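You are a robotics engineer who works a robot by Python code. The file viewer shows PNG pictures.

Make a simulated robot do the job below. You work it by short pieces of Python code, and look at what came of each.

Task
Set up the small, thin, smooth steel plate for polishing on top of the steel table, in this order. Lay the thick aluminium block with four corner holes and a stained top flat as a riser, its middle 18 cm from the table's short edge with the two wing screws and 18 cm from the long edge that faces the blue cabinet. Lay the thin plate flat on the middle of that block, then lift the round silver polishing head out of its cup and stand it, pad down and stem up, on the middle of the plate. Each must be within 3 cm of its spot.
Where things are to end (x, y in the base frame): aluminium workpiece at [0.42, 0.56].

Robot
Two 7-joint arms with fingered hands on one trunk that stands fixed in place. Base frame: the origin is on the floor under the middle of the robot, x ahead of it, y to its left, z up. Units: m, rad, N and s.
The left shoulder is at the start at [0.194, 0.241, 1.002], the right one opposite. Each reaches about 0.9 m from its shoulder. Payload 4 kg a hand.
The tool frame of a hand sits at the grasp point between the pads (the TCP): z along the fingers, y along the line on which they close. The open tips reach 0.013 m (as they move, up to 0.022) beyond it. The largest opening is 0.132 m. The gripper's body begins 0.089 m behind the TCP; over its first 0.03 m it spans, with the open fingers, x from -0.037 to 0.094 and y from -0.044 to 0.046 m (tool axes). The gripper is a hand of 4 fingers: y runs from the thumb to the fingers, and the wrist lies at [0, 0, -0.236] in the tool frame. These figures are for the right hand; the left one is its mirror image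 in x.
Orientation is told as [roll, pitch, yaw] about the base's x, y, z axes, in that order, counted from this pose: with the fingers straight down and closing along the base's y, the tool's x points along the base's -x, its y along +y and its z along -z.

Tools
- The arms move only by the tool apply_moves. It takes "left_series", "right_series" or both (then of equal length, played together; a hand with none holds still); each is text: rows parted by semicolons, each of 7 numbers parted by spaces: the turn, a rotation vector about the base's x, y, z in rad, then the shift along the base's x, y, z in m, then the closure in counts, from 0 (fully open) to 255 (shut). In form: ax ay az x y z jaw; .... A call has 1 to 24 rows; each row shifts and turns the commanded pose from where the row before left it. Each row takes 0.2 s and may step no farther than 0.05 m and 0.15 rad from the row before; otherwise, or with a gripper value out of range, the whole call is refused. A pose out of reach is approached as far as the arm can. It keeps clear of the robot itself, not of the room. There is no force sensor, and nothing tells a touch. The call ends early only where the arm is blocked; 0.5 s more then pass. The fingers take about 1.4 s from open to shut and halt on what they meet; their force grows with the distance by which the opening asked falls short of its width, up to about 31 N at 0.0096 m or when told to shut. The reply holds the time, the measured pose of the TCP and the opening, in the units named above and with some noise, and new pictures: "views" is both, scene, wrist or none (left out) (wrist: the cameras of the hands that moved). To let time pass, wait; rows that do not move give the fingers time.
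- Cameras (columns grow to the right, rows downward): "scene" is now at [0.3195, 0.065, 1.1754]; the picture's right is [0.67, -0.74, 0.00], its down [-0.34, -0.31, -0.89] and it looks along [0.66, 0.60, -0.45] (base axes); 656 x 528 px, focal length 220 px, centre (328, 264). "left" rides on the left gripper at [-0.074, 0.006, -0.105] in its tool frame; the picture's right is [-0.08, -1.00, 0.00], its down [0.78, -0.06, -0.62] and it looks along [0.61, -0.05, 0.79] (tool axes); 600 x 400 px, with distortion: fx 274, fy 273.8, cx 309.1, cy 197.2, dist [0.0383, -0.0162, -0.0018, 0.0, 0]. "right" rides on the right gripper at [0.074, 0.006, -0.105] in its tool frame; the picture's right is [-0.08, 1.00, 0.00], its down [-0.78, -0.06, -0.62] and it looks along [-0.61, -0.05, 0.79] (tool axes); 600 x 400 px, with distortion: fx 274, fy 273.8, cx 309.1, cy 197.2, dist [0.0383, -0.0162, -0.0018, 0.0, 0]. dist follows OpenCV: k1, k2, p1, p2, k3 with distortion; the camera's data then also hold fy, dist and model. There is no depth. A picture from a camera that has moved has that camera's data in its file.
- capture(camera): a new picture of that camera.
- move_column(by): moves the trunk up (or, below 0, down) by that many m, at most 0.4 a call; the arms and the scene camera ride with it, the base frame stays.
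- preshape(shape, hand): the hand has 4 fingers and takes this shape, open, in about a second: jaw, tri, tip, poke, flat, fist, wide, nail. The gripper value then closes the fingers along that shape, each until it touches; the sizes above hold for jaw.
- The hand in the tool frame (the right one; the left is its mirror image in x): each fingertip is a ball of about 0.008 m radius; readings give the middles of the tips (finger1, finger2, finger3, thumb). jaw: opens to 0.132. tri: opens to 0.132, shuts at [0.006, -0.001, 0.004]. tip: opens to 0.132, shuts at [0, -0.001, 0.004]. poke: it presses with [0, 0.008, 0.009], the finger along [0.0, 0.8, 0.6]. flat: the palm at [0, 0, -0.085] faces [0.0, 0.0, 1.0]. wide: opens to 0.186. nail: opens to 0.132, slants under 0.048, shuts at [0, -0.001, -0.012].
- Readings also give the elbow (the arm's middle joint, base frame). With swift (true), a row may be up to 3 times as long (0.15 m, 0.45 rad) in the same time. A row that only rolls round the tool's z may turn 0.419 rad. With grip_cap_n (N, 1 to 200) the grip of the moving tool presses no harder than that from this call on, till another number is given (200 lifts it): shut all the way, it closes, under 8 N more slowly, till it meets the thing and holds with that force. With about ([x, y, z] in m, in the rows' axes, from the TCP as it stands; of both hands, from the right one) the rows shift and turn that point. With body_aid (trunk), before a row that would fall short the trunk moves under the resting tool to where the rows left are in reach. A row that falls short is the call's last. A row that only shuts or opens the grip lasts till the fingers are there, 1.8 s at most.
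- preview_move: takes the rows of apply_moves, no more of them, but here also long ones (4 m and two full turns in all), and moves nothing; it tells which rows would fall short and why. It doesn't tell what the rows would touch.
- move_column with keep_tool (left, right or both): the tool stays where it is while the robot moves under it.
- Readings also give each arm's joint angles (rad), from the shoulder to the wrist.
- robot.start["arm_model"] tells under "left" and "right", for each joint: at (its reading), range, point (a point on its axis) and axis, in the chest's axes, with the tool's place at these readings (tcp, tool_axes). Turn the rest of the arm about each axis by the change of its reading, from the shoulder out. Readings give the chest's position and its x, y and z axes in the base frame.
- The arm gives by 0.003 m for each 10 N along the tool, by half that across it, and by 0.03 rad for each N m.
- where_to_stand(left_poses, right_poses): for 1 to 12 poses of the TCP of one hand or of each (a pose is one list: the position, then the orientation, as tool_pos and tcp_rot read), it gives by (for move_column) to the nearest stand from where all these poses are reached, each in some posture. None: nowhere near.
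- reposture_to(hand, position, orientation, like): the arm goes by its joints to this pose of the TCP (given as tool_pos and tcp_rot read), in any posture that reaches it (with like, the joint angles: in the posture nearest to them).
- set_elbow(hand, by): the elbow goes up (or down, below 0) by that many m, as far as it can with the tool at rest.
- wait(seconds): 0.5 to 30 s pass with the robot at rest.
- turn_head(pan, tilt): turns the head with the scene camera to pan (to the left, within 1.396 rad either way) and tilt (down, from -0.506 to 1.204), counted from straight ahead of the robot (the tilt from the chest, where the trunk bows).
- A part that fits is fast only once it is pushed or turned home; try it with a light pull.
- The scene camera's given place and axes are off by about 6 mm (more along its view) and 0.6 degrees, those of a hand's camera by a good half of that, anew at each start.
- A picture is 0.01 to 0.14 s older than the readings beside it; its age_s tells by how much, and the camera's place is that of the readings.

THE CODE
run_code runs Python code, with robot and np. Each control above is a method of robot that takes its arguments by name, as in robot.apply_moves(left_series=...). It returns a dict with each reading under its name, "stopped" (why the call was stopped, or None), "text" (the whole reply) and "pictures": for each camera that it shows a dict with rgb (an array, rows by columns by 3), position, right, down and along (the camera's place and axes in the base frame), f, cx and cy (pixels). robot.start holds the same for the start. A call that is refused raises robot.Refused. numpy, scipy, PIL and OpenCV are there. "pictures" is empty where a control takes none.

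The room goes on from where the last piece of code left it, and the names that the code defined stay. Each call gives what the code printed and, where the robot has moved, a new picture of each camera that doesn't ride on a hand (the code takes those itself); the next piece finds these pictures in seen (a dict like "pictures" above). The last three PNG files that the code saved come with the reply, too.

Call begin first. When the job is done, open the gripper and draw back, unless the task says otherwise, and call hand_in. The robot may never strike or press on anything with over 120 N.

Request:
begin()

```text
The code runs in /workdir/runs/start0.
time: 0.0
left_tool_pos: [0.4143, 0.5146, 1.1017]
left_tcp_rot: [-0.001, 0.0, -0.001]
left_finger_gap: 0.1318
left_shape: jaw
left_fingertips: [[-0.0236, 0.0739, 0.0045], [-0.0007, 0.0735, 0.0056], [0.0228, 0.0741, 0.0051], [-0.0004, -0.0753, 0.0035]]
left_joint angles: [2.96, -0.175, -1.808, 1.677, 0.74, -1.782, -0.124]
left_elbow: [0.4314, 0.2115, 1.2472]
right_tool_pos: [0.458, 0.0534, 1.1364]
right_tcp_rot: [-0.001, 0.0, 0.0]
right_finger_gap: 0.1317
right_shape: jaw
right_fingertips: [[0.0229, 0.0737, 0.0056], [-0.0001, 0.0744, 0.0053], [-0.0232, 0.0742, 0.0055], [-0.0001, -0.0746, 0.0042]]
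right_joint angles: [2.96, 0.08, 1.799, 1.415, -0.796, -1.899, -0.007]
right_elbow: [0.4314, -0.238, 1.2487]
trunk travel left (down, up): [-0.025, 0.326]
chest position: [0.1775, -0.0002, 1.0133]
chest axes: [[0.8225, 0.0, -0.5688], [0.0, 1.0, 0.0], [0.5688, 0.0, 0.8225]]
head pan, tilt: [0.737, 0.471]
at 0 s; pictures: scene
```

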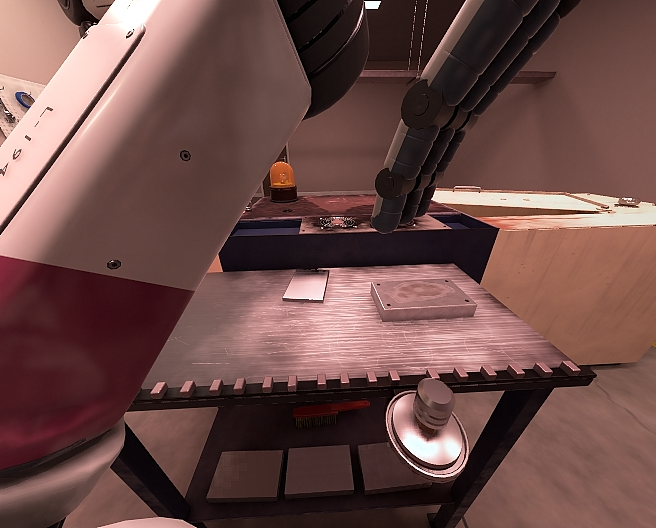

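```python
from PIL import Image
import json
s=robot.start
print(s.keys())
for k in s:
    if k not in('pictures','text'): print(k, s[k])
for c,p in s['pictures'].items():
    print(c,{k:v for k,v in p.items() if k!='rgb'})
def save(p,name,scale=2):
    im=Image.fromarray(p['rgb']); im=im.resize((im.width*scale,im.height*scale),Image.LANCZOS); im.save(name)
for c in ['scene','left','right']:
    r=robot.capture(camera=c)
    p=r['pictures'][c]
    print(c,{k:v for k,v in p.items() if k!='rgb'})
    save(p,c+'.png')
```

```text
dict_keys(['stopped', 'text', 'time', 'left_tool_pos', 'left_tcp_rot', 'left_finger_gap', 'left_shape', 'left_fingertips', 'left_joint angles', 'left_elbow', 'right_tool_pos', 'right_tcp_rot', 'right_finger_gap', 'right_shape', 'right_fingertips', 'right_joint angles', 'right_elbow', 'trunk travel left (down, up)', 'chest position', 'chest axes', 'head pan, tilt', 'pictures', 'arm_model'])
stopped None
time 0.0
left_tool_pos [0.4143, 0.5146, 1.1017]
left_tcp_rot [-0.001, 0.0, -0.001]
left_finger_gap 0.1318
left_shape jaw
left_fingertips [[-0.0236, 0.0739, 0.0045], [-0.0007, 0.0735, 0.0056], [0.0228, 0.0741, 0.0051], [-0.0004, -0.0753, 0.0035]]
left_joint angles [2.96, -0.175, -1.808, 1.677, 0.74, -1.782, -0.124]
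left_elbow [0.4314, 0.2115, 1.2472]
right_tool_pos [0.458, 0.0534, 1.1364]
right_tcp_rot [-0.001, 0.0, 0.0]
right_finger_gap 0.1317
right_shape jaw
right_fingertips [[0.0229, 0.0737, 0.0056], [-0.0001, 0.0744, 0.0053], [-0.0232, 0.0742, 0.0055], [-0.0001, -0.0746, 0.0042]]
right_joint angles [2.96, 0.08, 1.799, 1.415, -0.796, -1.899, -0.007]
right_elbow [0.4314, -0.238, 1.2487]
trunk travel left (down, up) [-0.025, 0.326]
chest position [0.1775, -0.0002, 1.0133]
chest axes [[0.8225, 0.0, -0.5688], [0.0, 1.0, 0.0], [0.5688, 0.0, 0.8225]]
head pan, tilt [0.737, 0.471]
arm_model {'left': {'at': [2.96008, -0.17453, -1.80868, 1.67726, 0.74002, -1.78285, -0.12374], 'range': [[-1.15192, 2.96706], [-0.40143, 2.56563], [-2.56563, 2.56563], [0.03491, 2.51327], [-2.86234, 2.86234], [-2.00713, 2.00713], [-3.00197, 3.00197]], 'point': [[0.02, 0.1702, 0.0], [0.02, 0.2412, 0.0], [0.0383, 0.2233, 0.0997], [0.0749, 0.2107, 0.3388], [0.0574, 0.3069, 0.3793], [0.0103, 0.5159, 0.4018], [0.0415, 0.5159, 0.3566]], 'axis': [[0.0, -1.0, 0.0], [-0.9836, 0.0, 0.1806], [-0.1778, 0.1737, -0.9686], [-0.9633, -0.2321, 0.1352], [0.219, -0.9701, -0.1044], [0.8161, 0.1235, 0.5646], [-0.5689, -0.0001, 0.8224]], 'slides': [False, False, False, False, False, False, False], 'tcp': [0.1447, 0.5159, 0.2075], 'tool_axes': [[-0.8224, 0.0, -0.5689], [-0.0001, 1.0, 0.0001], [0.5689, 0.0001, -0.8224]]}, 'right': {'at': [2.96008, 0.08063, 1.79978, 1.41476, -0.79657, -1.89944, -0.00663], 'range': [[-1.15192, 2.96706], [-0.40143, 2.56563], [-2.56563, 2.56563], [0.03491, 2.51327], [-2.86234, 2.86234], [-2.00713, 2.00713], [-3.00197, 3.00197]], 'point': [[0.02, -0.1702, 0.0], [0.02, -0.2412, 0.0], [0.0385, -0.2495, 0.1009], [0.0754, -0.2393, 0.3401], [0.0637, -0.1503, 0.3962], [0.0252, 0.0535, 0.4542], [0.0565, 0.0535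, 0.409]], 'axis': [[0.0, -1.0, 0.0], [0.9836, 0.0, -0.1805], [0.1799, -0.0805, 0.9804], [-0.9612, -0.2262, 0.1578], [-0.1785, 0.9465, 0.269], [0.8223, -0.0066, 0.569], [0.569, 0.0, -0.8223]], 'slides': [False, False, False, False, False, False, False], 'tcp': [0.1597, 0.0535, 0.2598], 'tool_axes': [[-0.8223, 0.0, -0.569], [0.0, 1.0, 0.0], [0.569, 0.0, -0.8223]]}}
scene {'position': array([0.3195, 0.065 , 1.1754]), 'right': array([ 0.6715, -0.741 ,  0.    ]), 'down': array([-0.3366, -0.3051, -0.8909]), 'along': array([ 0.6601,  0.5982, -0.4543]), 'f': 219.8, 'cx': 328.0, 'cy': 264.0, 'age_s': 0.122}
right {'position': array([0.3834, 0.0595, 1.2414]), 'right': array([ 7.68e-02,  9.97e-01, -3.00e-04]), 'down': array([ 0.7841, -0.0602,  0.6176]), 'along': array([ 0.6158, -0.0476, -0.7865]), 'f': 274.0, 'cx': 309.1, 'cy': 197.2, 'fy': 273.8, 'dist': array([ 0.0383, -0.0162, -0.0018,  0.    ,  0.    ]), 'model': 'radial', 'age_s': 0.133}
left {'position': array([0.4896, 0.5219, 1.2048]), 'right': array([ 0.0773, -0.997 ,  0.0026]), 'down': array([-0.7863, -0.0594,  0.615 ]), 'along': array([-0.613 , -0.0496, -0.7885]), 'f': 274.0, 'cx': 309.1, 'cy': 197.2, 'fy': 273.8, 'dist': array([ 0.0383, -0.0162, -0.0018,  0.    ,  0.    ]), 'model': 'radial', 'age_s': 0.117}
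scene {'position': array([0.3195, 0.065 , 1.1754]), 'right': array([ 0.6715, -0.741 ,  0.    ]), 'down': array([-0.3366, -0.3051, -0.8909]), 'along': array([ 0.6601,  0.5982, -0.4543]), 'f': 219.8, 'cx': 328.0, 'cy': 264.0, 'age_s': 0.122}
left {'position': array([0.4896, 0.5219, 1.2048]), 'right': array([ 0.0773, -0.997 ,  0.0026]), 'down': array([-0.7863, -0.0594,  0.615 ]), 'along': array([-0.613 , -0.0496, -0.7885]), 'f': 274.0, 'cx': 309.1, 'cy': 197.2, 'fy': 273.8, 'dist': array([ 0.0383, -0.0162, -0.0018,  0.    ,  0.    ]), 'model': 'radial', 'age_s': 0.117}
right {'position': array([0.3834, 0.0595, 1.2414]), 'right': array([ 7.68e-02,  9.97e-01, -3.00e-04]), 'down': array([ 0.7841, -0.0602,  0.6176]), 'along': array([ 0.6158, -0.0476, -0.7865]), 'f': 274.0, 'cx': 309.1, 'cy': 197.2, 'fy': 273.8, 'dist': array([ 0.0383, -0.0162, -0.0018,  0.    ,  0.    ]), 'model': 'radial', 'age_s': 0.133}
at 0 s; pictures: scene.png, left.png, right.png
```

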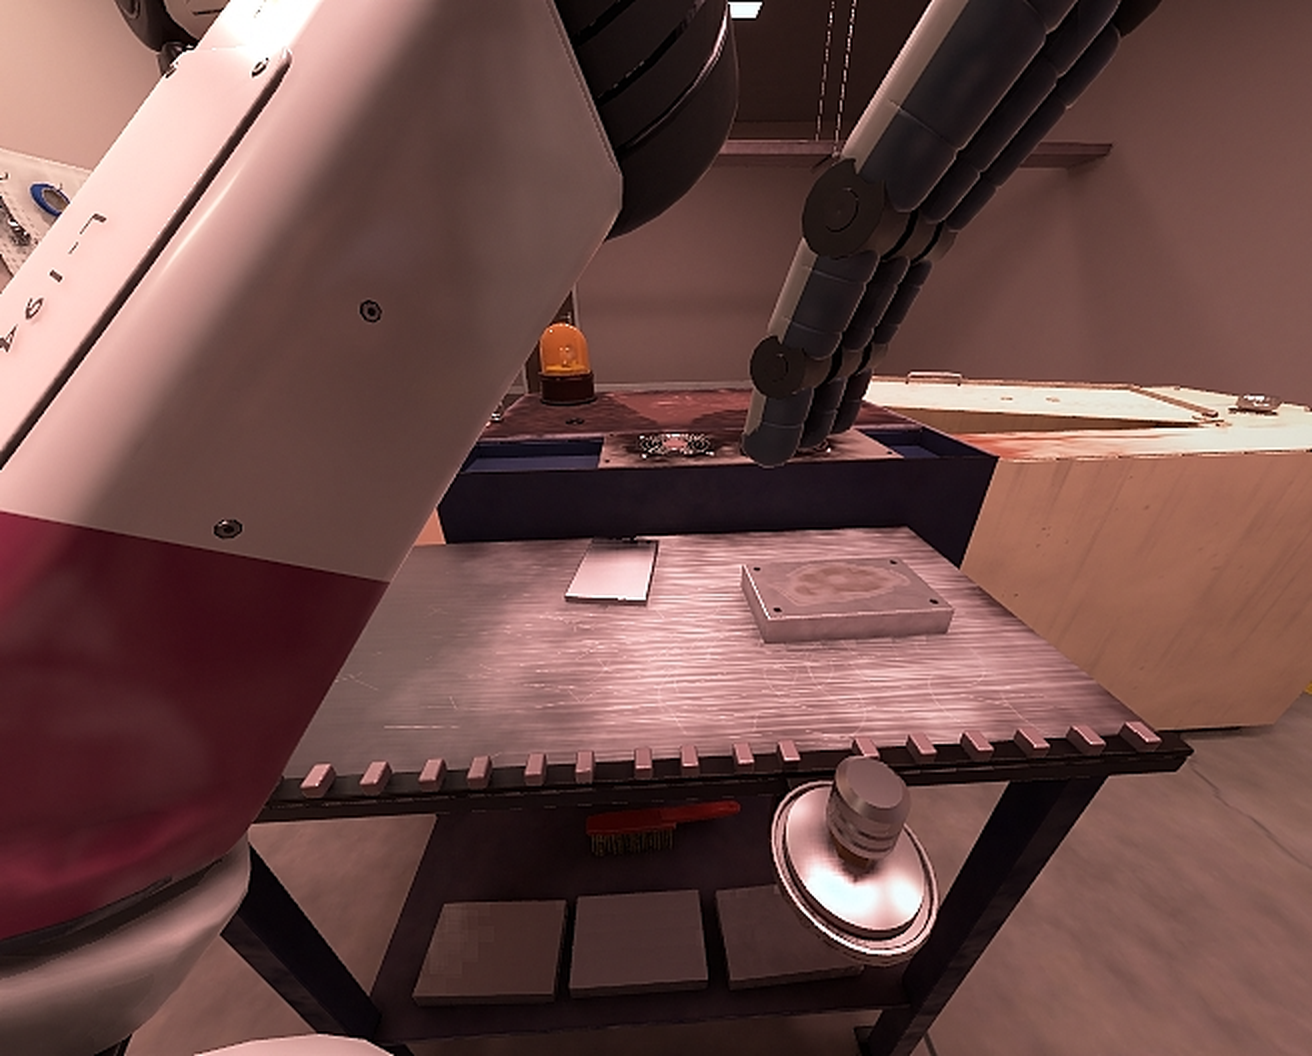

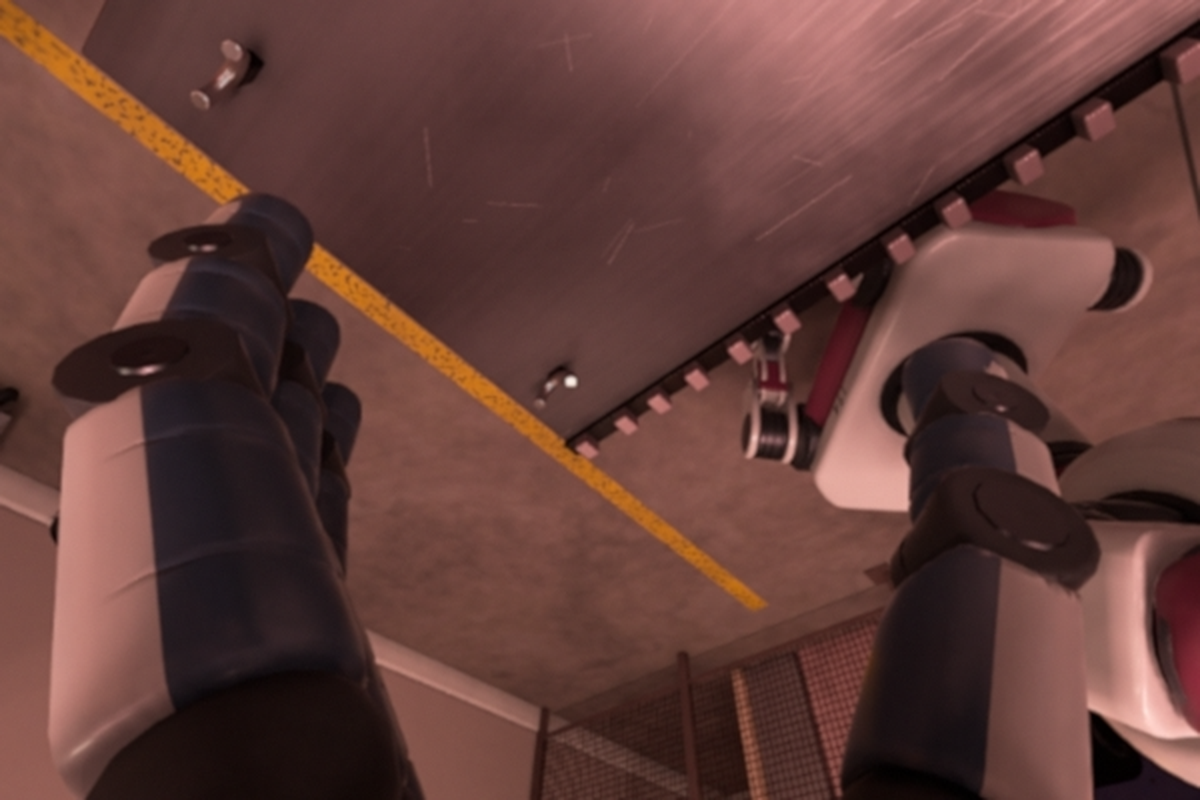

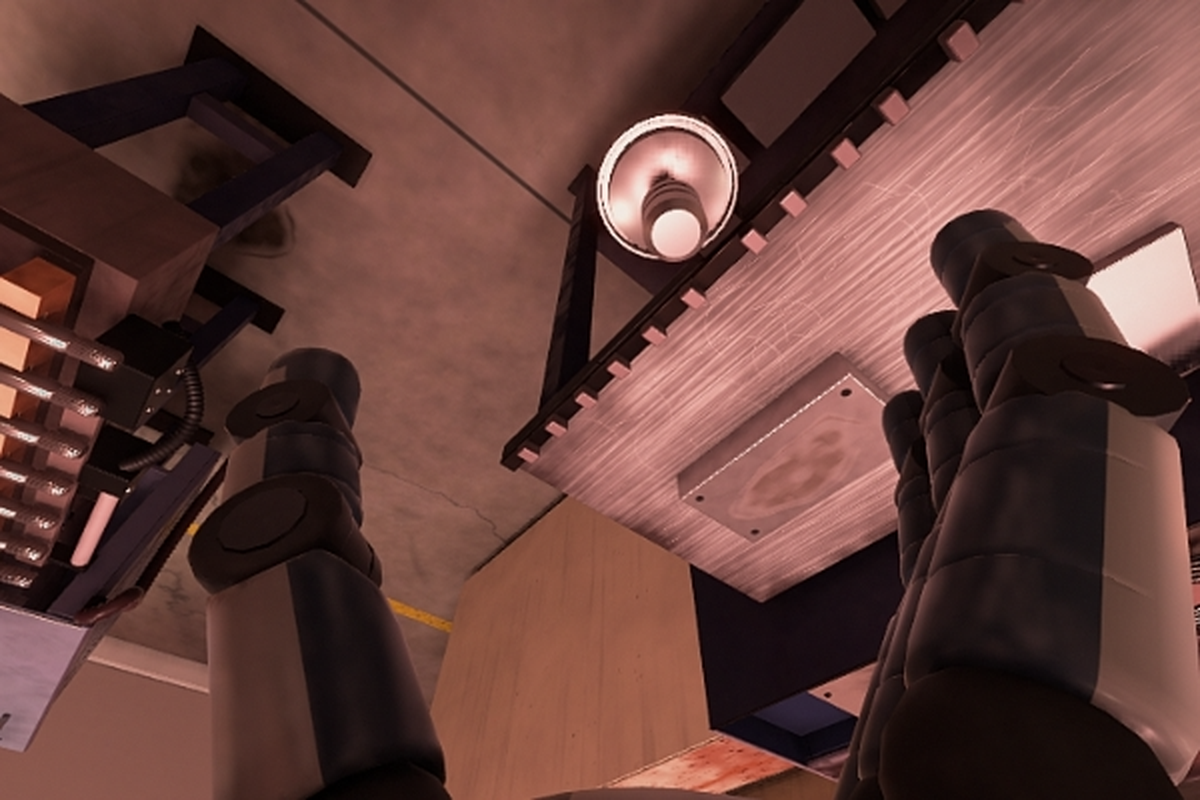

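```python
import cv2
from scipy.spatial.transform import Rotation as Rot
np.set_printoptions(precision=4,suppress=True,linewidth=150)
def ray(p,u,v):
    fx=p['f']; fy=p.get('fy',fx)
    if 'dist' in p:
        K=np.array([[fx,0,p['cx']],[0,fy,p['cy']],[0,0,1.]])
        x,y=cv2.undistortPoints(np.array([[[u,v]]],float),K,np.array(p['dist'],float))[0,0]
    else:
        x=(u-p['cx'])/fx; y=(v-p['cy'])/fy
    d=x*np.array(p['right'])+y*np.array(p['down'])+np.array(p['along'])
    return np.array(p['position'],float),d/np.linalg.norm(d)
def proj(p,X):
    X=np.atleast_2d(np.array(X,float))-p['position']
    c=np.stack([X@p['right'],X@p['down'],X@p['along']],1)
    fx=p['f']; fy=p.get('fy',fx)
    K=np.array([[fx,0,p['cx']],[0,fy,p['cy']],[0,0,1.]])
    uv,_=cv2.projectPoints(c,np.zeros(3),np.zeros(3),K,np.array(p.get('dist',np.zeros(5)),float))
    return uv[:,0]
def onz(p,u,v,z):
    o,d=ray(p,u,v); return o+d*(z-o[2])/d[2]
def tri(obs):
    A=np.zeros((3,3));b=np.zeros(3);rs=[]
    for p,u,v in obs:
        o,d=ray(p,u,v); M=np.eye(3)-np.outer(d,d); A+=M;b+=M@o;rs.append((o,M))
    X=np.linalg.solve(A,b)
    return X,[round(float(np.linalg.norm(M@(X-o))),4) for o,M in rs]
def h(u,v,s=2): return ((u+0.5)/s-0.5,(v+0.5)/s-0.5)
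S0=robot.start['pictures']['scene']; R0=robot.start['pictures']['right']; L0=robot.start['pictures']['left']
for n,a,b in [('h1',(777,610),(846,392)),('h2',(933,602),(700,497)),('h3',(894,563),(755,532)),('tableFR',(905,527),(762,601)),('stem',(868,783),(677,233)),('plateNR',(647,600),(1176,226)),('blockNLbot',(765,642),(838,351)),('blockNRbot',(947,632),(678,474))]:
    print(n,tri([(S0,*h(*a)),(R0,*h(*b))]))
```

```text
h1 (array([0.6512, 0.2098, 0.9127]), [0.0011, 0.0011])
h2 (array([0.7514, 0.1005, 0.9217]), [0.0013, 0.0013])
h3 (array([0.8046, 0.1514, 0.9205]), [0.0017, 0.0017])
tableFR (array([0.9547, 0.1754, 0.9   ]), [0.0003, 0.0003])
stem (array([0.5007, 0.081 , 0.9526]), [0.0011, 0.0011])
plateNR (array([0.4663, 0.2203, 1.0451]), [0.0238, 0.0238])
blockNLbot (array([0.6311, 0.2082, 0.887 ]), [0.0013, 0.0013])
blockNRbot (array([0.7421, 0.0823, 0.9018]), [0.0022, 0.0022])
at 0 s; pictures: none, as the robot has not moved
```

```python
RZ0=np.diag([-1.,1,-1])
def RM(rpy): return Rot.from_euler('xyz',rpy).as_matrix()@RZ0
def RPY(R): return Rot.from_matrix(R@RZ0.T).as_euler('xyz')
last=robot.start
cmd={}
jawc={'left':0,'right':0}
def sync(r,hands=('left','right')):
    for hd in hands: cmd[hd]=(np.array(r[hd+'_tool_pos'],float),RM(r[hd+'_tcp_rot']))
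sync(last)
def mkrows(hd,pos,rpy,jaw,step=0.04,astep=0.12,frm=None):
    p0,R0_=frm or cmd[hd]
    pos=p0 if pos is None else np.array(pos,float)
    R1=R0_ if rpy is None else (RM(rpy) if np.ndim(rpy)==1 else rpy)
    rv=Rot.from_matrix(R1@R0_.T).as_rotvec(); d=pos-p0
    n=max(1,int(np.ceil(np.linalg.norm(d)/step-1e-6)),int(np.ceil(np.linalg.norm(rv)/astep-1e-6)))
    row=' '.join('%.6f'%x for x in list(rv/n)+list(d/n))+' %d'%jaw
    return [row]*n,(pos,R1)
def show(r,hd):
    print(hd,'pos',r[hd+'_tool_pos'],'rot',r[hd+'_tcp_rot'],'gap',r[hd+'_finger_gap'],'q',r[hd+'_joint angles'],'elb',r[hd+'_elbow'],'stop',r['stopped'],'t',r['time'])
def go(hd,pos=None,rpy=None,jaw=None,step=0.04,astep=0.12,views='none',quiet=False,**kw):
    global last
    if jaw is None: jaw=jawc[hd]
    rows,end=mkrows(hd,pos,rpy,jaw,step,astep)
    for i in range(0,len(rows),24):
        r=robot.apply_moves(**{hd+'_series':';'.join(rows[i:i+24])},views=views,**kw)
        last=r
        if r['stopped']: 
            print('STOPPED',r['text']); jawc[hd]=jaw; sync(r,(hd,)); return r
    cmd[hd]=end; jawc[hd]=jaw
    if not quiet: show(r,hd)
    return r
def prev(hd,wps):
    rows=[];frm=cmd[hd]
    for pos,rpy in wps:
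        rr,frm=mkrows(hd,pos,rpy,jawc[hd],step=4,astep=3.2,frm=frm); rows+=rr
    r=robot.preview_move(**{hd+'_series':';'.join(rows)}); print(r['text']); return r
pics={}
def cap(c,name=None,scale=2):
    p=robot.capture(camera=c)['pictures'][c]
    if name:
        pics[name]=p; save(p,name+'.png',scale)
    return p
Y=np.radians(-48)
prev('left',[([0.55,0.42,1.10],[0,0,Y]),([0.73,0.18,1.05],None),([0.73,0.18,0.905],None),([0.73,0.18,1.0],None),([0.42,0.56,1.0],None),([0.42,0.56,0.905],None)])
print(robot.where_to_stand(left_poses=[[0.73,0.18,0.905,0,0,Y],[0.42,0.56,0.905,0,0,Y],[0.5,0.08,0.93,0,0,Y]])['text'])
```

```text
left hand would fall short: row 1, 2, 3, 4, 5 (row 1: the arm would meet the robot's body; short by 0.07 m and 0.349 rad; another posture of the arm reaches the last pose; with body_aid the robot looks for a place from which the rows are in reach)
left fingertips at the last pose, as now bent (base frame): [[0.491, 0.594, 0.9], [0.476, 0.611, 0.9], [0.46, 0.628, 0.9], [0.364, 0.51, 0.901]]
by: 0.1
at 0 s; pictures: scene
```

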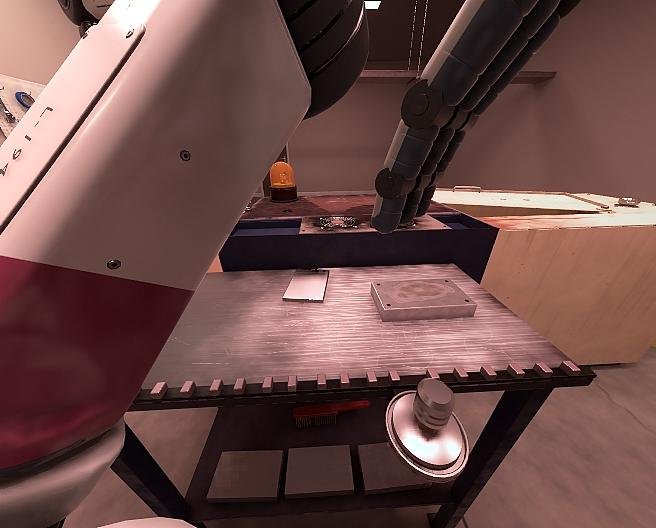

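```python
r=robot.move_column(by=0.2); print(r['text']); sync(r); last=r
r=robot.turn_head(pan=0.74,tilt=0.65); print(r['text'])
pics['s1']=r['pictures']['scene']; save(pics['s1'],'s1.png')
cap('left','l1');cap('right','r1')
```

```text
time: 3.0
left_tool_pos: [0.4164, 0.5159, 1.3001]
left_tcp_rot: [0.001, 0.0, 0.001]
left_finger_gap: 0.1318
left_shape: jaw
left_fingertips: [[-0.0236, 0.0739, 0.0045], [-0.0007, 0.0735, 0.0056], [0.0228, 0.0741, 0.0051], [-0.0004, -0.0753, 0.0035]]
left_joint angles: [2.723, -0.042, -1.068, 1.367, 0.435, -1.566, 0.559]
left_elbow: [0.2377, 0.2545, 1.513]
right_tool_pos: [0.4594, 0.0534, 1.3337]
right_tcp_rot: [0.001, 0.005, 0.003]
right_finger_gap: 0.1317
right_shape: jaw
right_fingertips: [[0.0229, 0.0737, 0.0056], [-0.0001, 0.0744, 0.0053], [-0.0232, 0.0742, 0.0055], [-0.0001, -0.0746, 0.0042]]
right_joint angles: [2.648, -0.101, 1.026, 1.005, -0.419, -1.733, -0.674]
right_elbow: [0.2572, -0.1777, 1.4924]
trunk travel left (down, up): [-0.225, 0.126]
chest position: [0.0464, -0.001, 1.2138]
chest axes: [[0.9982, 0.0, -0.0599], [0.0, 1.0, 0.0], [0.0599, 0.0, 0.9982]]
head pan, tilt: [0.737, 0.471]
time: 4.1
left_tool_pos: [0.4151, 0.5153, 1.3017]
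left_tcp_rot: [0.001, 0.0, 0.001]
left_finger_gap: 0.1318
left_shape: jaw
left_fingertips: [[-0.0236, 0.0739, 0.0045], [-0.0007, 0.0735, 0.0056], [0.0228, 0.0741, 0.0051], [-0.0004, -0.0753, 0.0035]]
left_joint angles: [2.723, -0.044, -1.068, 1.365, 0.435, -1.566, 0.559]
left_elbow: [0.2377, 0.2545, 1.513]
right_tool_pos: [0.4559, 0.053, 1.3353]
right_tcp_rot: [0.001, 0.004, 0.003]
right_finger_gap: 0.1317
right_shape: jaw
right_fingertips: [[0.0229, 0.0737, 0.0056], [-0.0001, 0.0744, 0.0053], [-0.0232, 0.0742, 0.0055], [-0.0001, -0.0746, 0.0042]]
right_joint angles: [2.649, -0.103, 1.028, 1.004, -0.419, -1.735, -0.674]
right_elbow: [0.2567, -0.1773, 1.4947]
trunk travel left (down, up): [-0.225, 0.126]
chest position: [0.0464, -0.0004, 1.2139]
chest axes: [[0.9983, 0.0, -0.0589], [0.0, 1.0, 0.0], [0.0589, 0.0, 0.9983]]
head pan, tilt: [0.74, 0.649]
at 4 s; pictures: scene, s1.png, l1.png, r1.png
```

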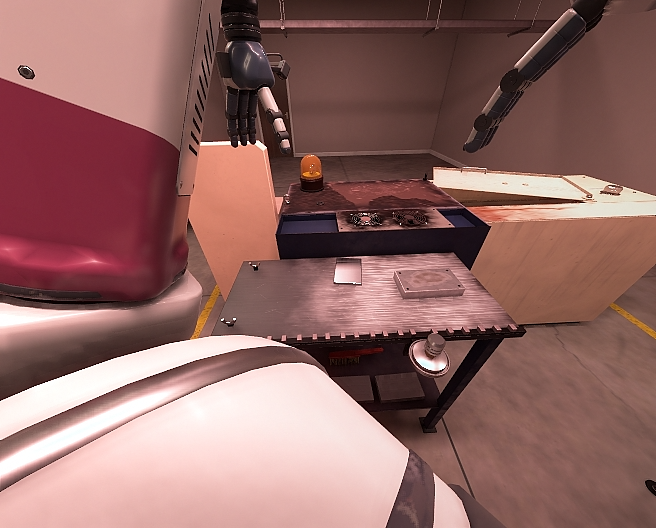

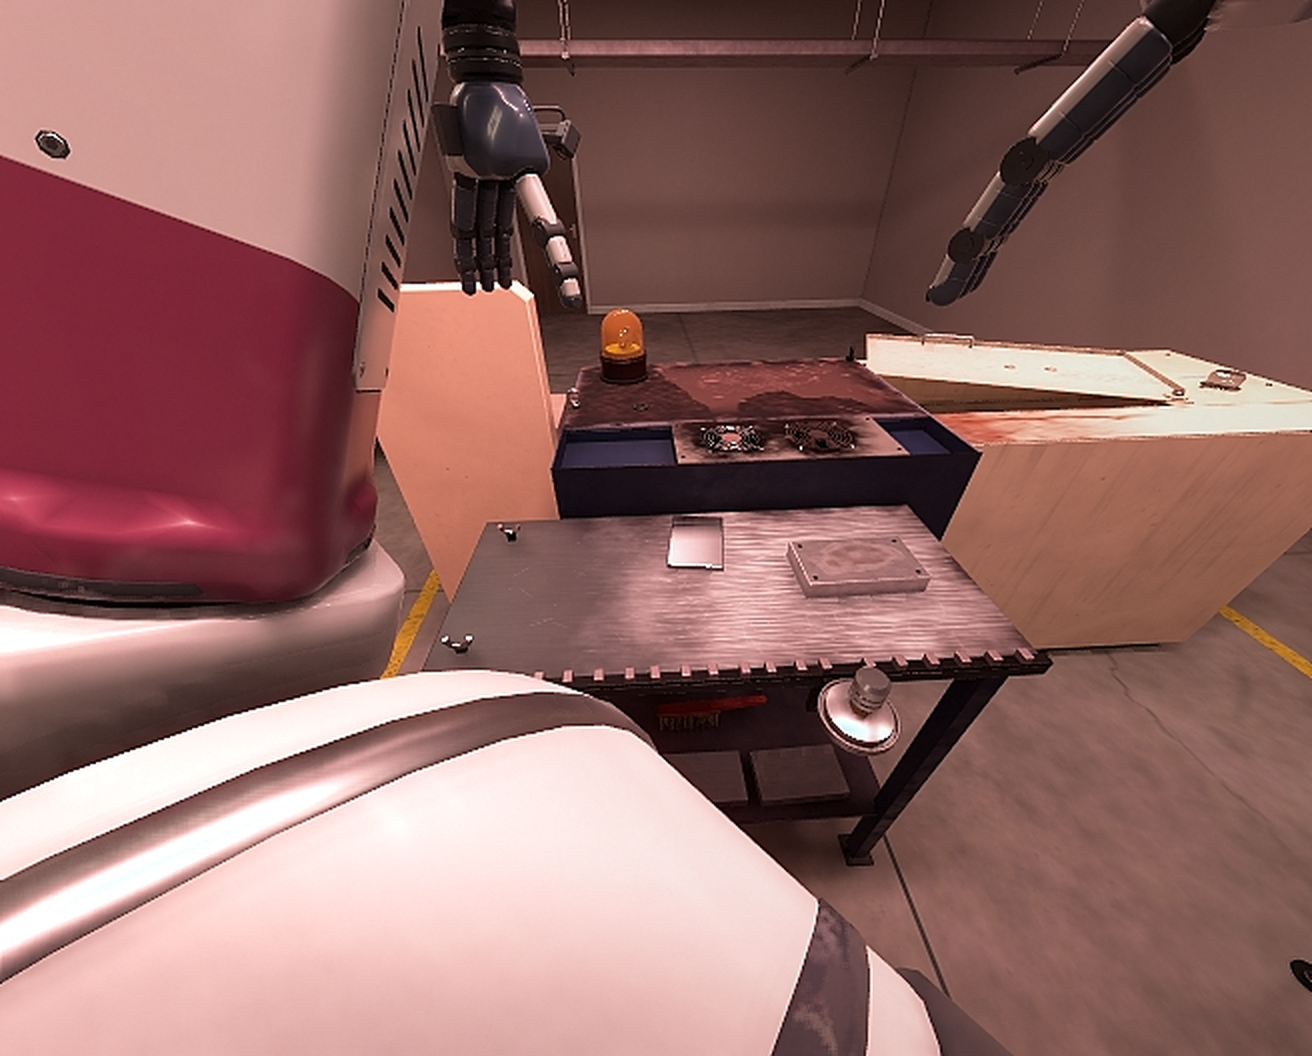

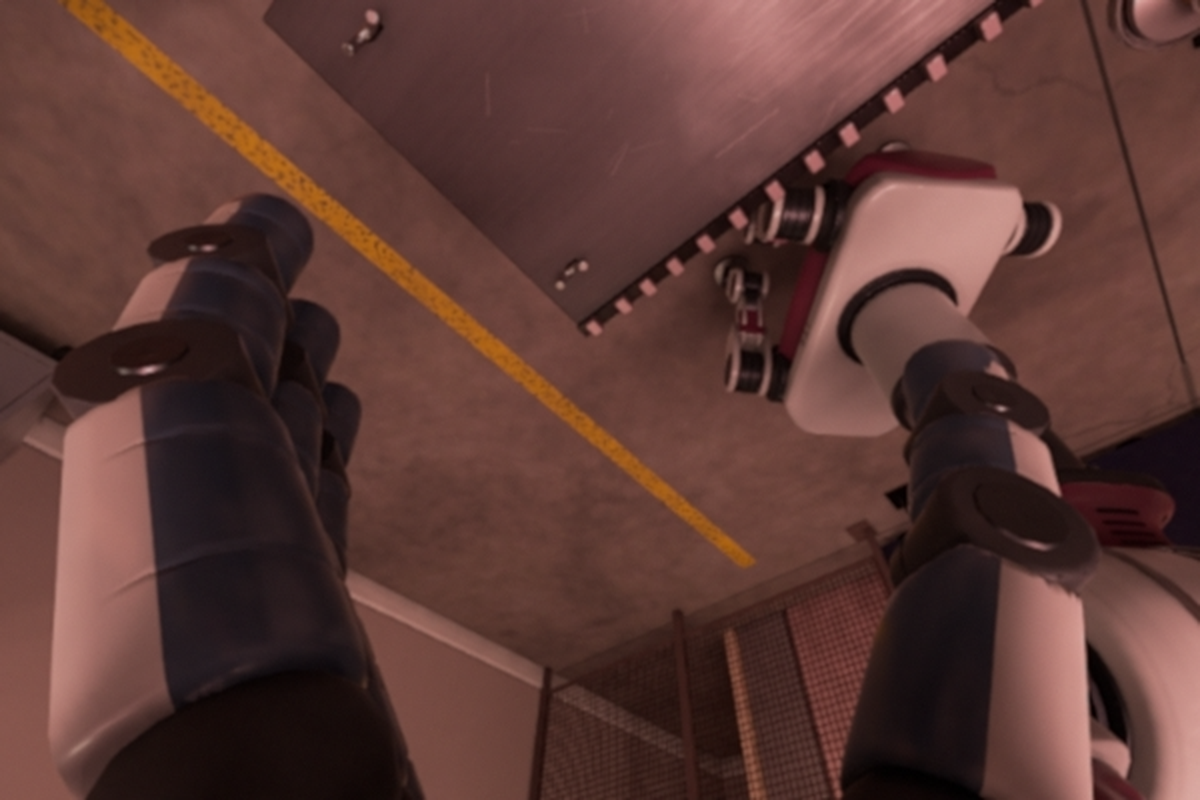

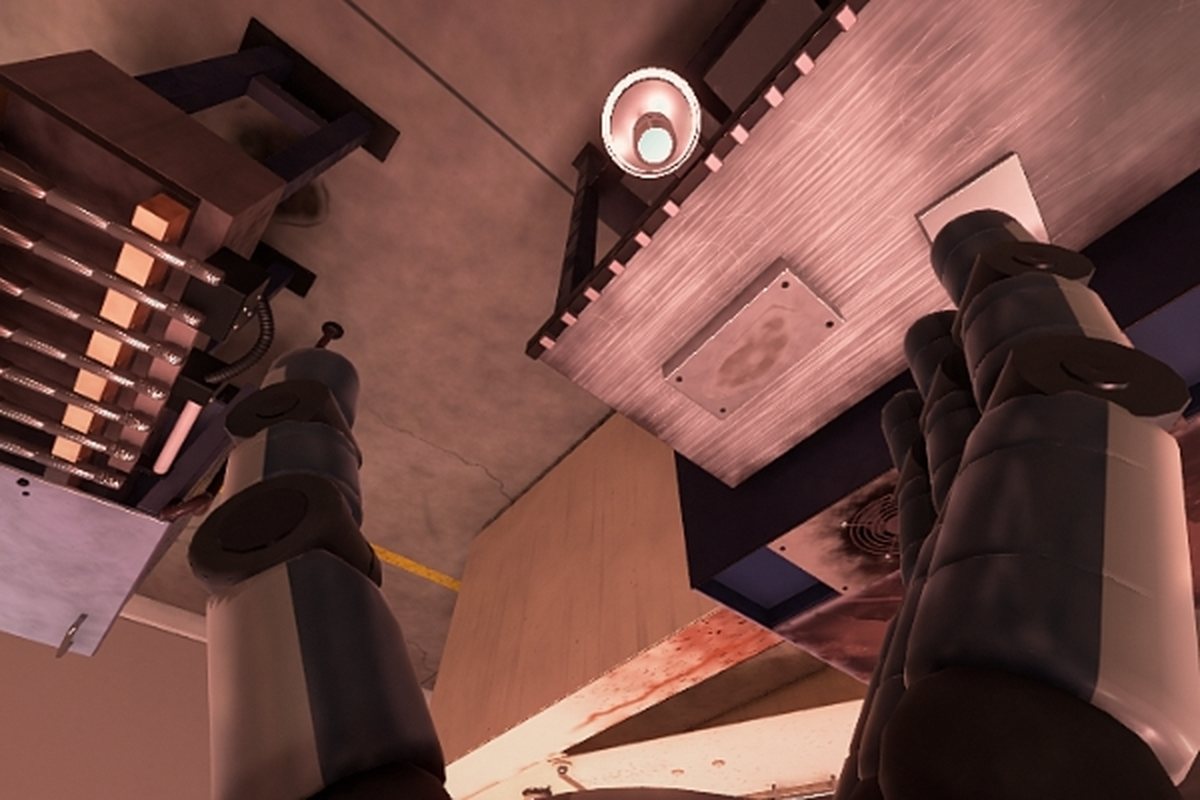

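```python
S1=pics['s1'];R1=pics['r1'];L1=pics['l1']
T={}
T['h1']=[(S0,777,610),(R0,846,392),(S1,811,577),(R1,785,285)]
T['h2']=[(S0,933,602),(R0,700,497),(S1,919,573),(R1,679,379)]
T['h3']=[(S0,894,563),(R0,755,532),(S1,896,542),(R1,723,410)]
T['h4']=[(S0,757,571),(S1,799,545),(R1,829,324)]
T['tFR']=[(S0,905,527),(R0,762,601),(S1,907,505),(R1,733,487)]
T['tFL']=[(S1,486,522),(L1,264,18),(L0,82,52)]
T['stem']=[(S0,868,783),(R0,677,233),(S1,873,680),(R1,655,144)]
T['pNL']=[(S0,566,598),(S1,667,565),(R1,1016,153),(R0,1178,228)]
T['pNR']=[(S0,647,600),(S1,723,567),(R1,918,217)]
T['pFL']=[(S0,594,540),(S1,673,517)]
T['pFR']=[(S0,658,541),(S1,723,518)]
for n,o in T.items(): print(n,tri([(p,*h(u,v)) for p,u,v in o]))
from PIL import ImageDraw
def crop(p,box,name,scale=6,pts=None,grid=10,gamma=1.0):
    a=p['rgb']
    if gamma!=1: a=(255*(a/255.)**gamma).astype(np.uint8)
    x0,y0,x1,y1=box
    im=Image.fromarray(a).crop(box); im=im.resize((im.width*scale,im.height*scale),Image.BICUBIC)
    d=ImageDraw.Draw(im)
    if grid:
        for x in range((x0//grid+1)*grid,x1,grid):
            X=(x-x0+0.5)*scale; d.line([X,0,X,6],fill=(0,255,0)); d.text((X-8,7),str(x),fill=(0,255,0))
        for y in range((y0//grid+1)*grid,y1,grid):
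            Yy=(y-y0+0.5)*scale; d.line([0,Yy,6,Yy],fill=(0,255,0)); d.text((8,Yy-5),str(y),fill=(0,255,0))
    if pts is not None:
        for u,v in proj(p,pts):
            X=(u-x0+0.5)*scale;Yy=(v-y0+0.5)*scale
            d.line([X-5,Yy,X+5,Yy],fill=(0,255,255));d.line([X,Yy-5,X,Yy+5],fill=(0,255,255))
    im.save(name)
crop(S0,(370,360,490,500),'a.png',8)
crop(S0,(265,255,345,315),'b.png',12)
crop(R0,(280,40,400,150),'c.png',8)
```

```text
h1 (array([0.6708, 0.2201, 0.8961]), [0.0027, 0.0047, 0.005, 0.0019])
h2 (array([0.7821, 0.1021, 0.9039]), [0.0007, 0.0072, 0.0056, 0.0022])
h3 (array([0.835 , 0.1562, 0.9053]), [0.0016, 0.0067, 0.0061, 0.0021])
h4 (array([0.7262, 0.274 , 0.8979]), [0.0037, 0.0049, 0.0014])
tFR (array([1.0148, 0.1855, 0.8744]), [0.0004, 0.0089, 0.0081, 0.0013])
tFL (array([0.4276, 0.8083, 0.8507]), [0.0019, 0.002, 0.0015])
stem (array([0.5033, 0.08  , 0.9514]), [0.0014, 0.003, 0.0029, 0.0017])
pNL (array([0.5642, 0.4343, 0.8653]), [0.0023, 0.0025, 0.0009, 0.002])
pNR (array([0.619 , 0.3535, 0.8729]), [0.0026, 0.0028, 0.0014])
pFL (array([0.6919, 0.5301, 0.8566]), [0.0009, 0.0009])
pFR (array([0.7447, 0.4452, 0.8659]), [0.0024, 0.0024])
at 4 s; pictures: a.png, b.png, c.png
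```

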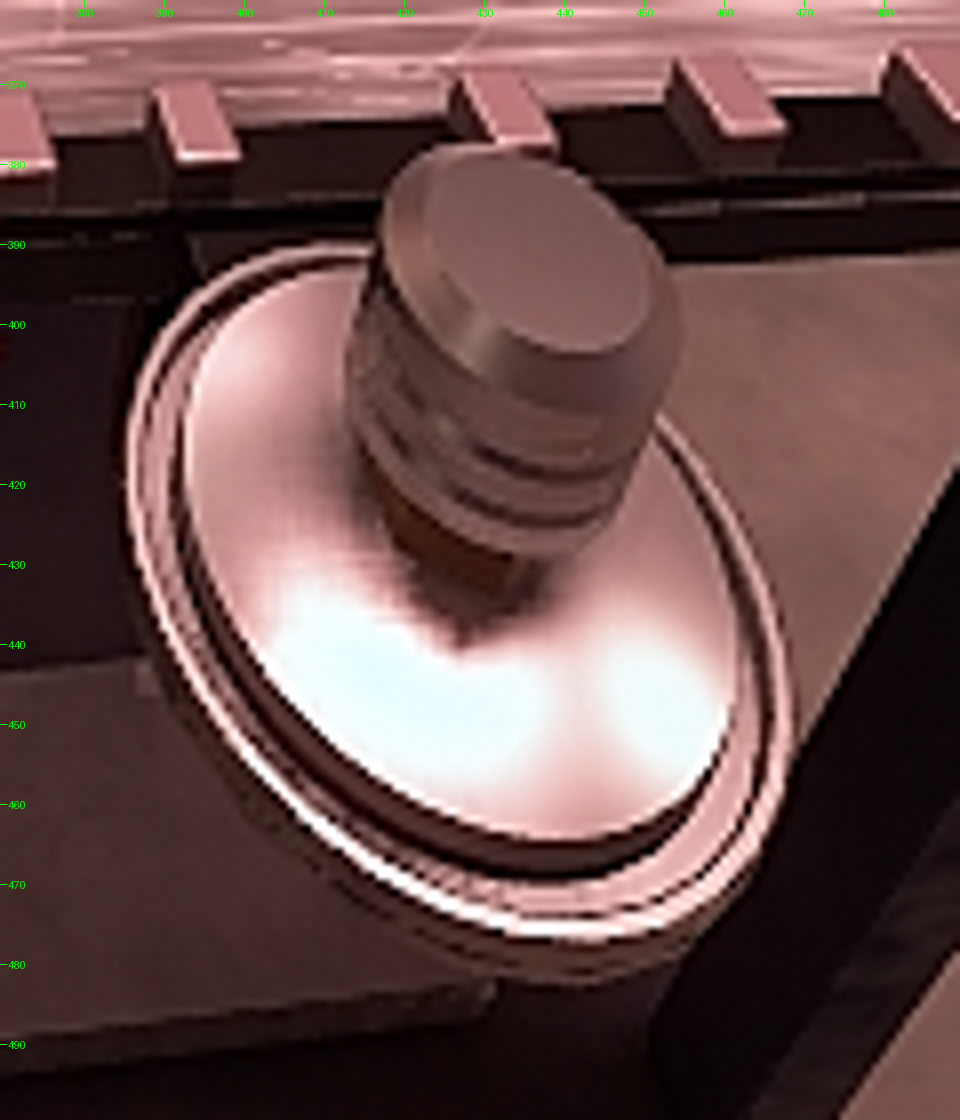

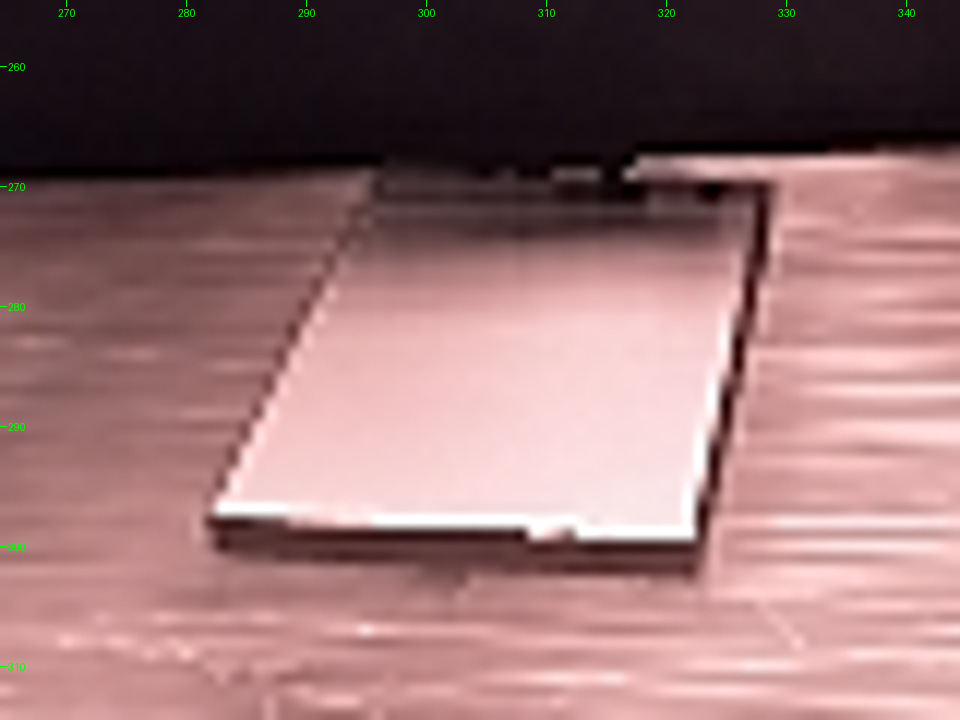

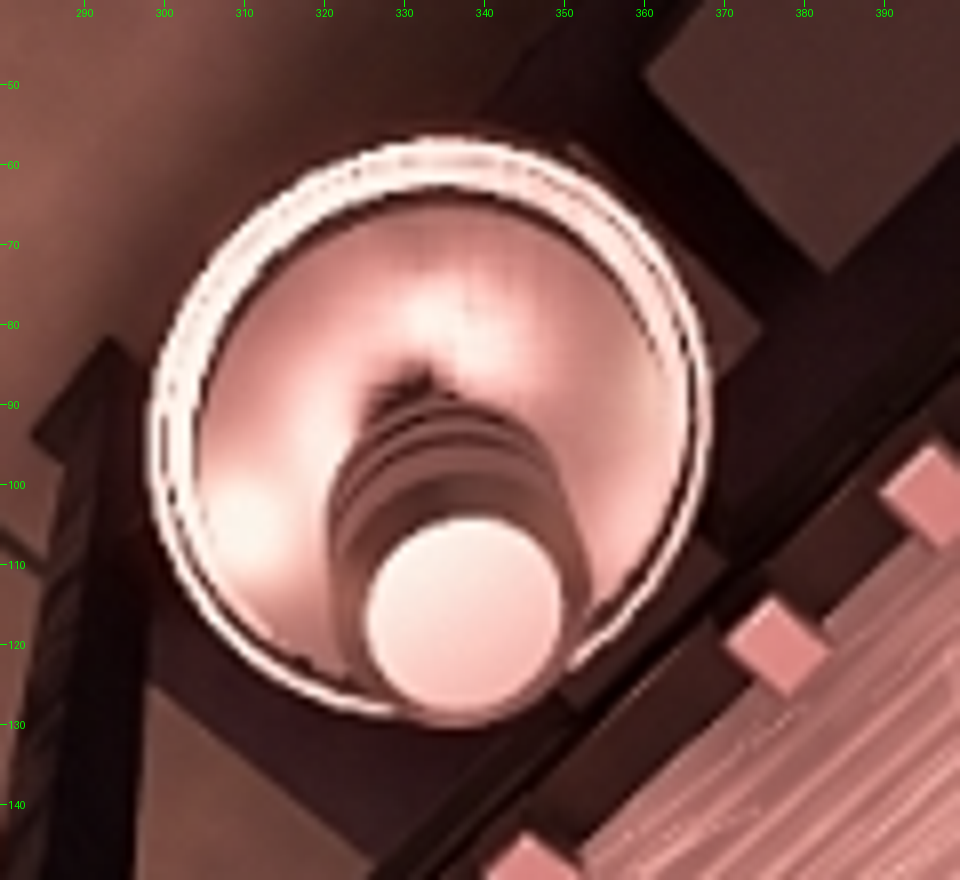

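```python
from scipy.optimize import least_squares
AM=robot.start['arm_model']
def fk(hd,q,r=None,full=False):
    r=r or last
    m=AM[hd]; Rc=np.array(r['chest axes']).T; pc=np.array(r['chest position'])
    Rr=np.eye(3); t=np.zeros(3); pts=[]
    for i in range(7):
        a=np.array(m['axis'][i]);a=a/np.linalg.norm(a); p=np.array(m['point'][i])
        pts.append(Rc@(Rr@p+t)+pc)
        Ri=Rot.from_rotvec(a*(q[i]-m['at'][i])).as_matrix()
        t=Rr@(p-Ri@p)+t; Rr=Rr@Ri
    P=Rc@(Rr@np.array(m['tcp'])+t)+pc; Rt=Rc@Rr@np.array(m['tool_axes']).T
    return (P,Rt,np.array(pts)) if full else (P,Rt)
P,Rt,pts=fk('left',last['left_joint angles'],full=True); print(P,RPY(Rt)); print(pts)
def iks(hd,pos,rpy,r=None,n=30,seed=0):
    rng=np.random.default_rng(seed); lo,hi=np.array(AM[hd]['range']).T; Rg=RM(rpy); out=[]
    for k in range(n):
        q0=lo+(hi-lo)*rng.uniform(0.1,0.9,7)
        def f(q):
            P,Rt=fk(hd,q,r); return np.r_[P-pos,0.3*Rot.from_matrix(Rt@Rg.T).as_rotvec()]
        s=least_squares(f,q0,bounds=(lo,hi),max_nfev=60)
        if s.cost<1e-7: out.append((s.x,fk(hd,s.x,r,True)[2][3],np.min(np.minimum(s.x-lo,hi-s.x))))
    return out
for o in iks('left',np.array([0.5,0.45,1.08]),[0,0,-0.8],n=16): print(np.round(o[0],2),o[1],round(o[2],2))
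prev('left',[([0.5,0.48,1.08],[0,0,-0.8])])
```

```text
[0.4162 0.5145 1.3006] [-0.0007  0.0006  0.002 ]
[[0.0664 0.1692 1.2126]
 [0.0664 0.2402 1.2126]
 [0.1137 0.2359 1.3039]
 [0.2378 0.2524 1.5112]
 [0.3024 0.3318 1.5382]
 [0.4163 0.5147 1.5369]
 [0.4162 0.5146 1.482 ]]
[ 2.72  0.36 -0.27  1.65 -0.23 -0.93  0.5 ] [0.2396 0.3699 1.4808] 0.25
[ 2.52  1.1   0.67  1.65 -1.21 -1.48  1.14] [0.1942 0.5366 1.3332] 0.44
[ 1.52 -0.27 -2.02  1.65  1.65 -1.99 -0.57] [0.4038 0.1748 1.1887] 0.01
[ 2.75  0.79  0.15  1.65  2.29  1.17 -2.19] [0.2007 0.4801 1.4203] 0.22
[ 2.71  0.91  0.31  1.65 -1.   -1.28  1.03] [0.1956 0.5053 1.3909] 0.26
[ 2.74  0.43 -0.21  1.65 -0.33 -0.95  0.58] [0.2319 0.3875 1.4765] 0.23
[ 1.69  1.22  1.8   1.65  1.61  1.85 -1.93] [0.2121 0.5521 1.2276] 0.16
every row is in reach
left fingertips at the last pose, as now bent (base frame): [[0.568, 0.515, 1.076], [0.552, 0.531, 1.076], [0.536, 0.548, 1.076], [0.444, 0.427, 1.077]]
at 4 s; pictures: scene
```

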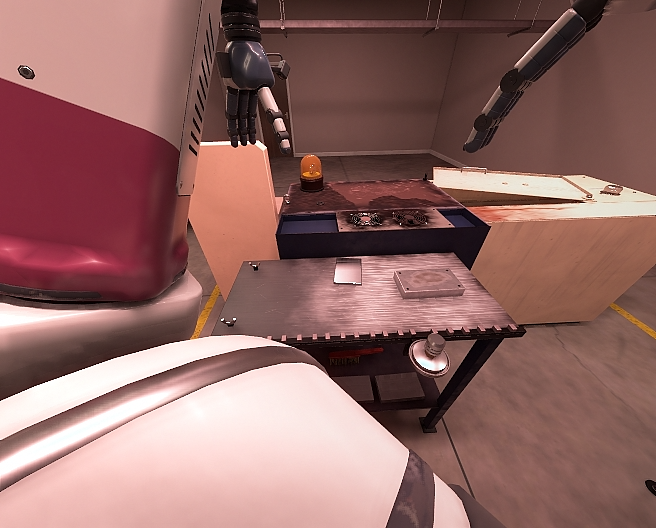

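```python
go('right',[0.45,-0.15,1.33],[0,0,0])
go('left',[0.52,0.45,1.12],[0,0,-0.8])
cap('left','l2'); cap('right','r2'); cap('scene','s2')
```

```text
right pos [0.4464, -0.1496, 1.3326] rot [0.001, -0.009, -0.005] gap 0.1317 q [2.808, 0.396, 0.901, 1.477, -0.559, -1.686, -0.806] elb [0.2048, -0.351, 1.5037] stop None t 5.8
left pos [0.5182, 0.4507, 1.1209] rot [0.002, 0.003, -0.805] gap 0.1318 q [2.555, -0.005, -0.654, 1.525, 0.421, -1.117, 0.023] elb [0.2908, 0.259, 1.4719] stop None t 7.7
at 8 s; pictures: scene, l2.png, r2.png, s2.png
```

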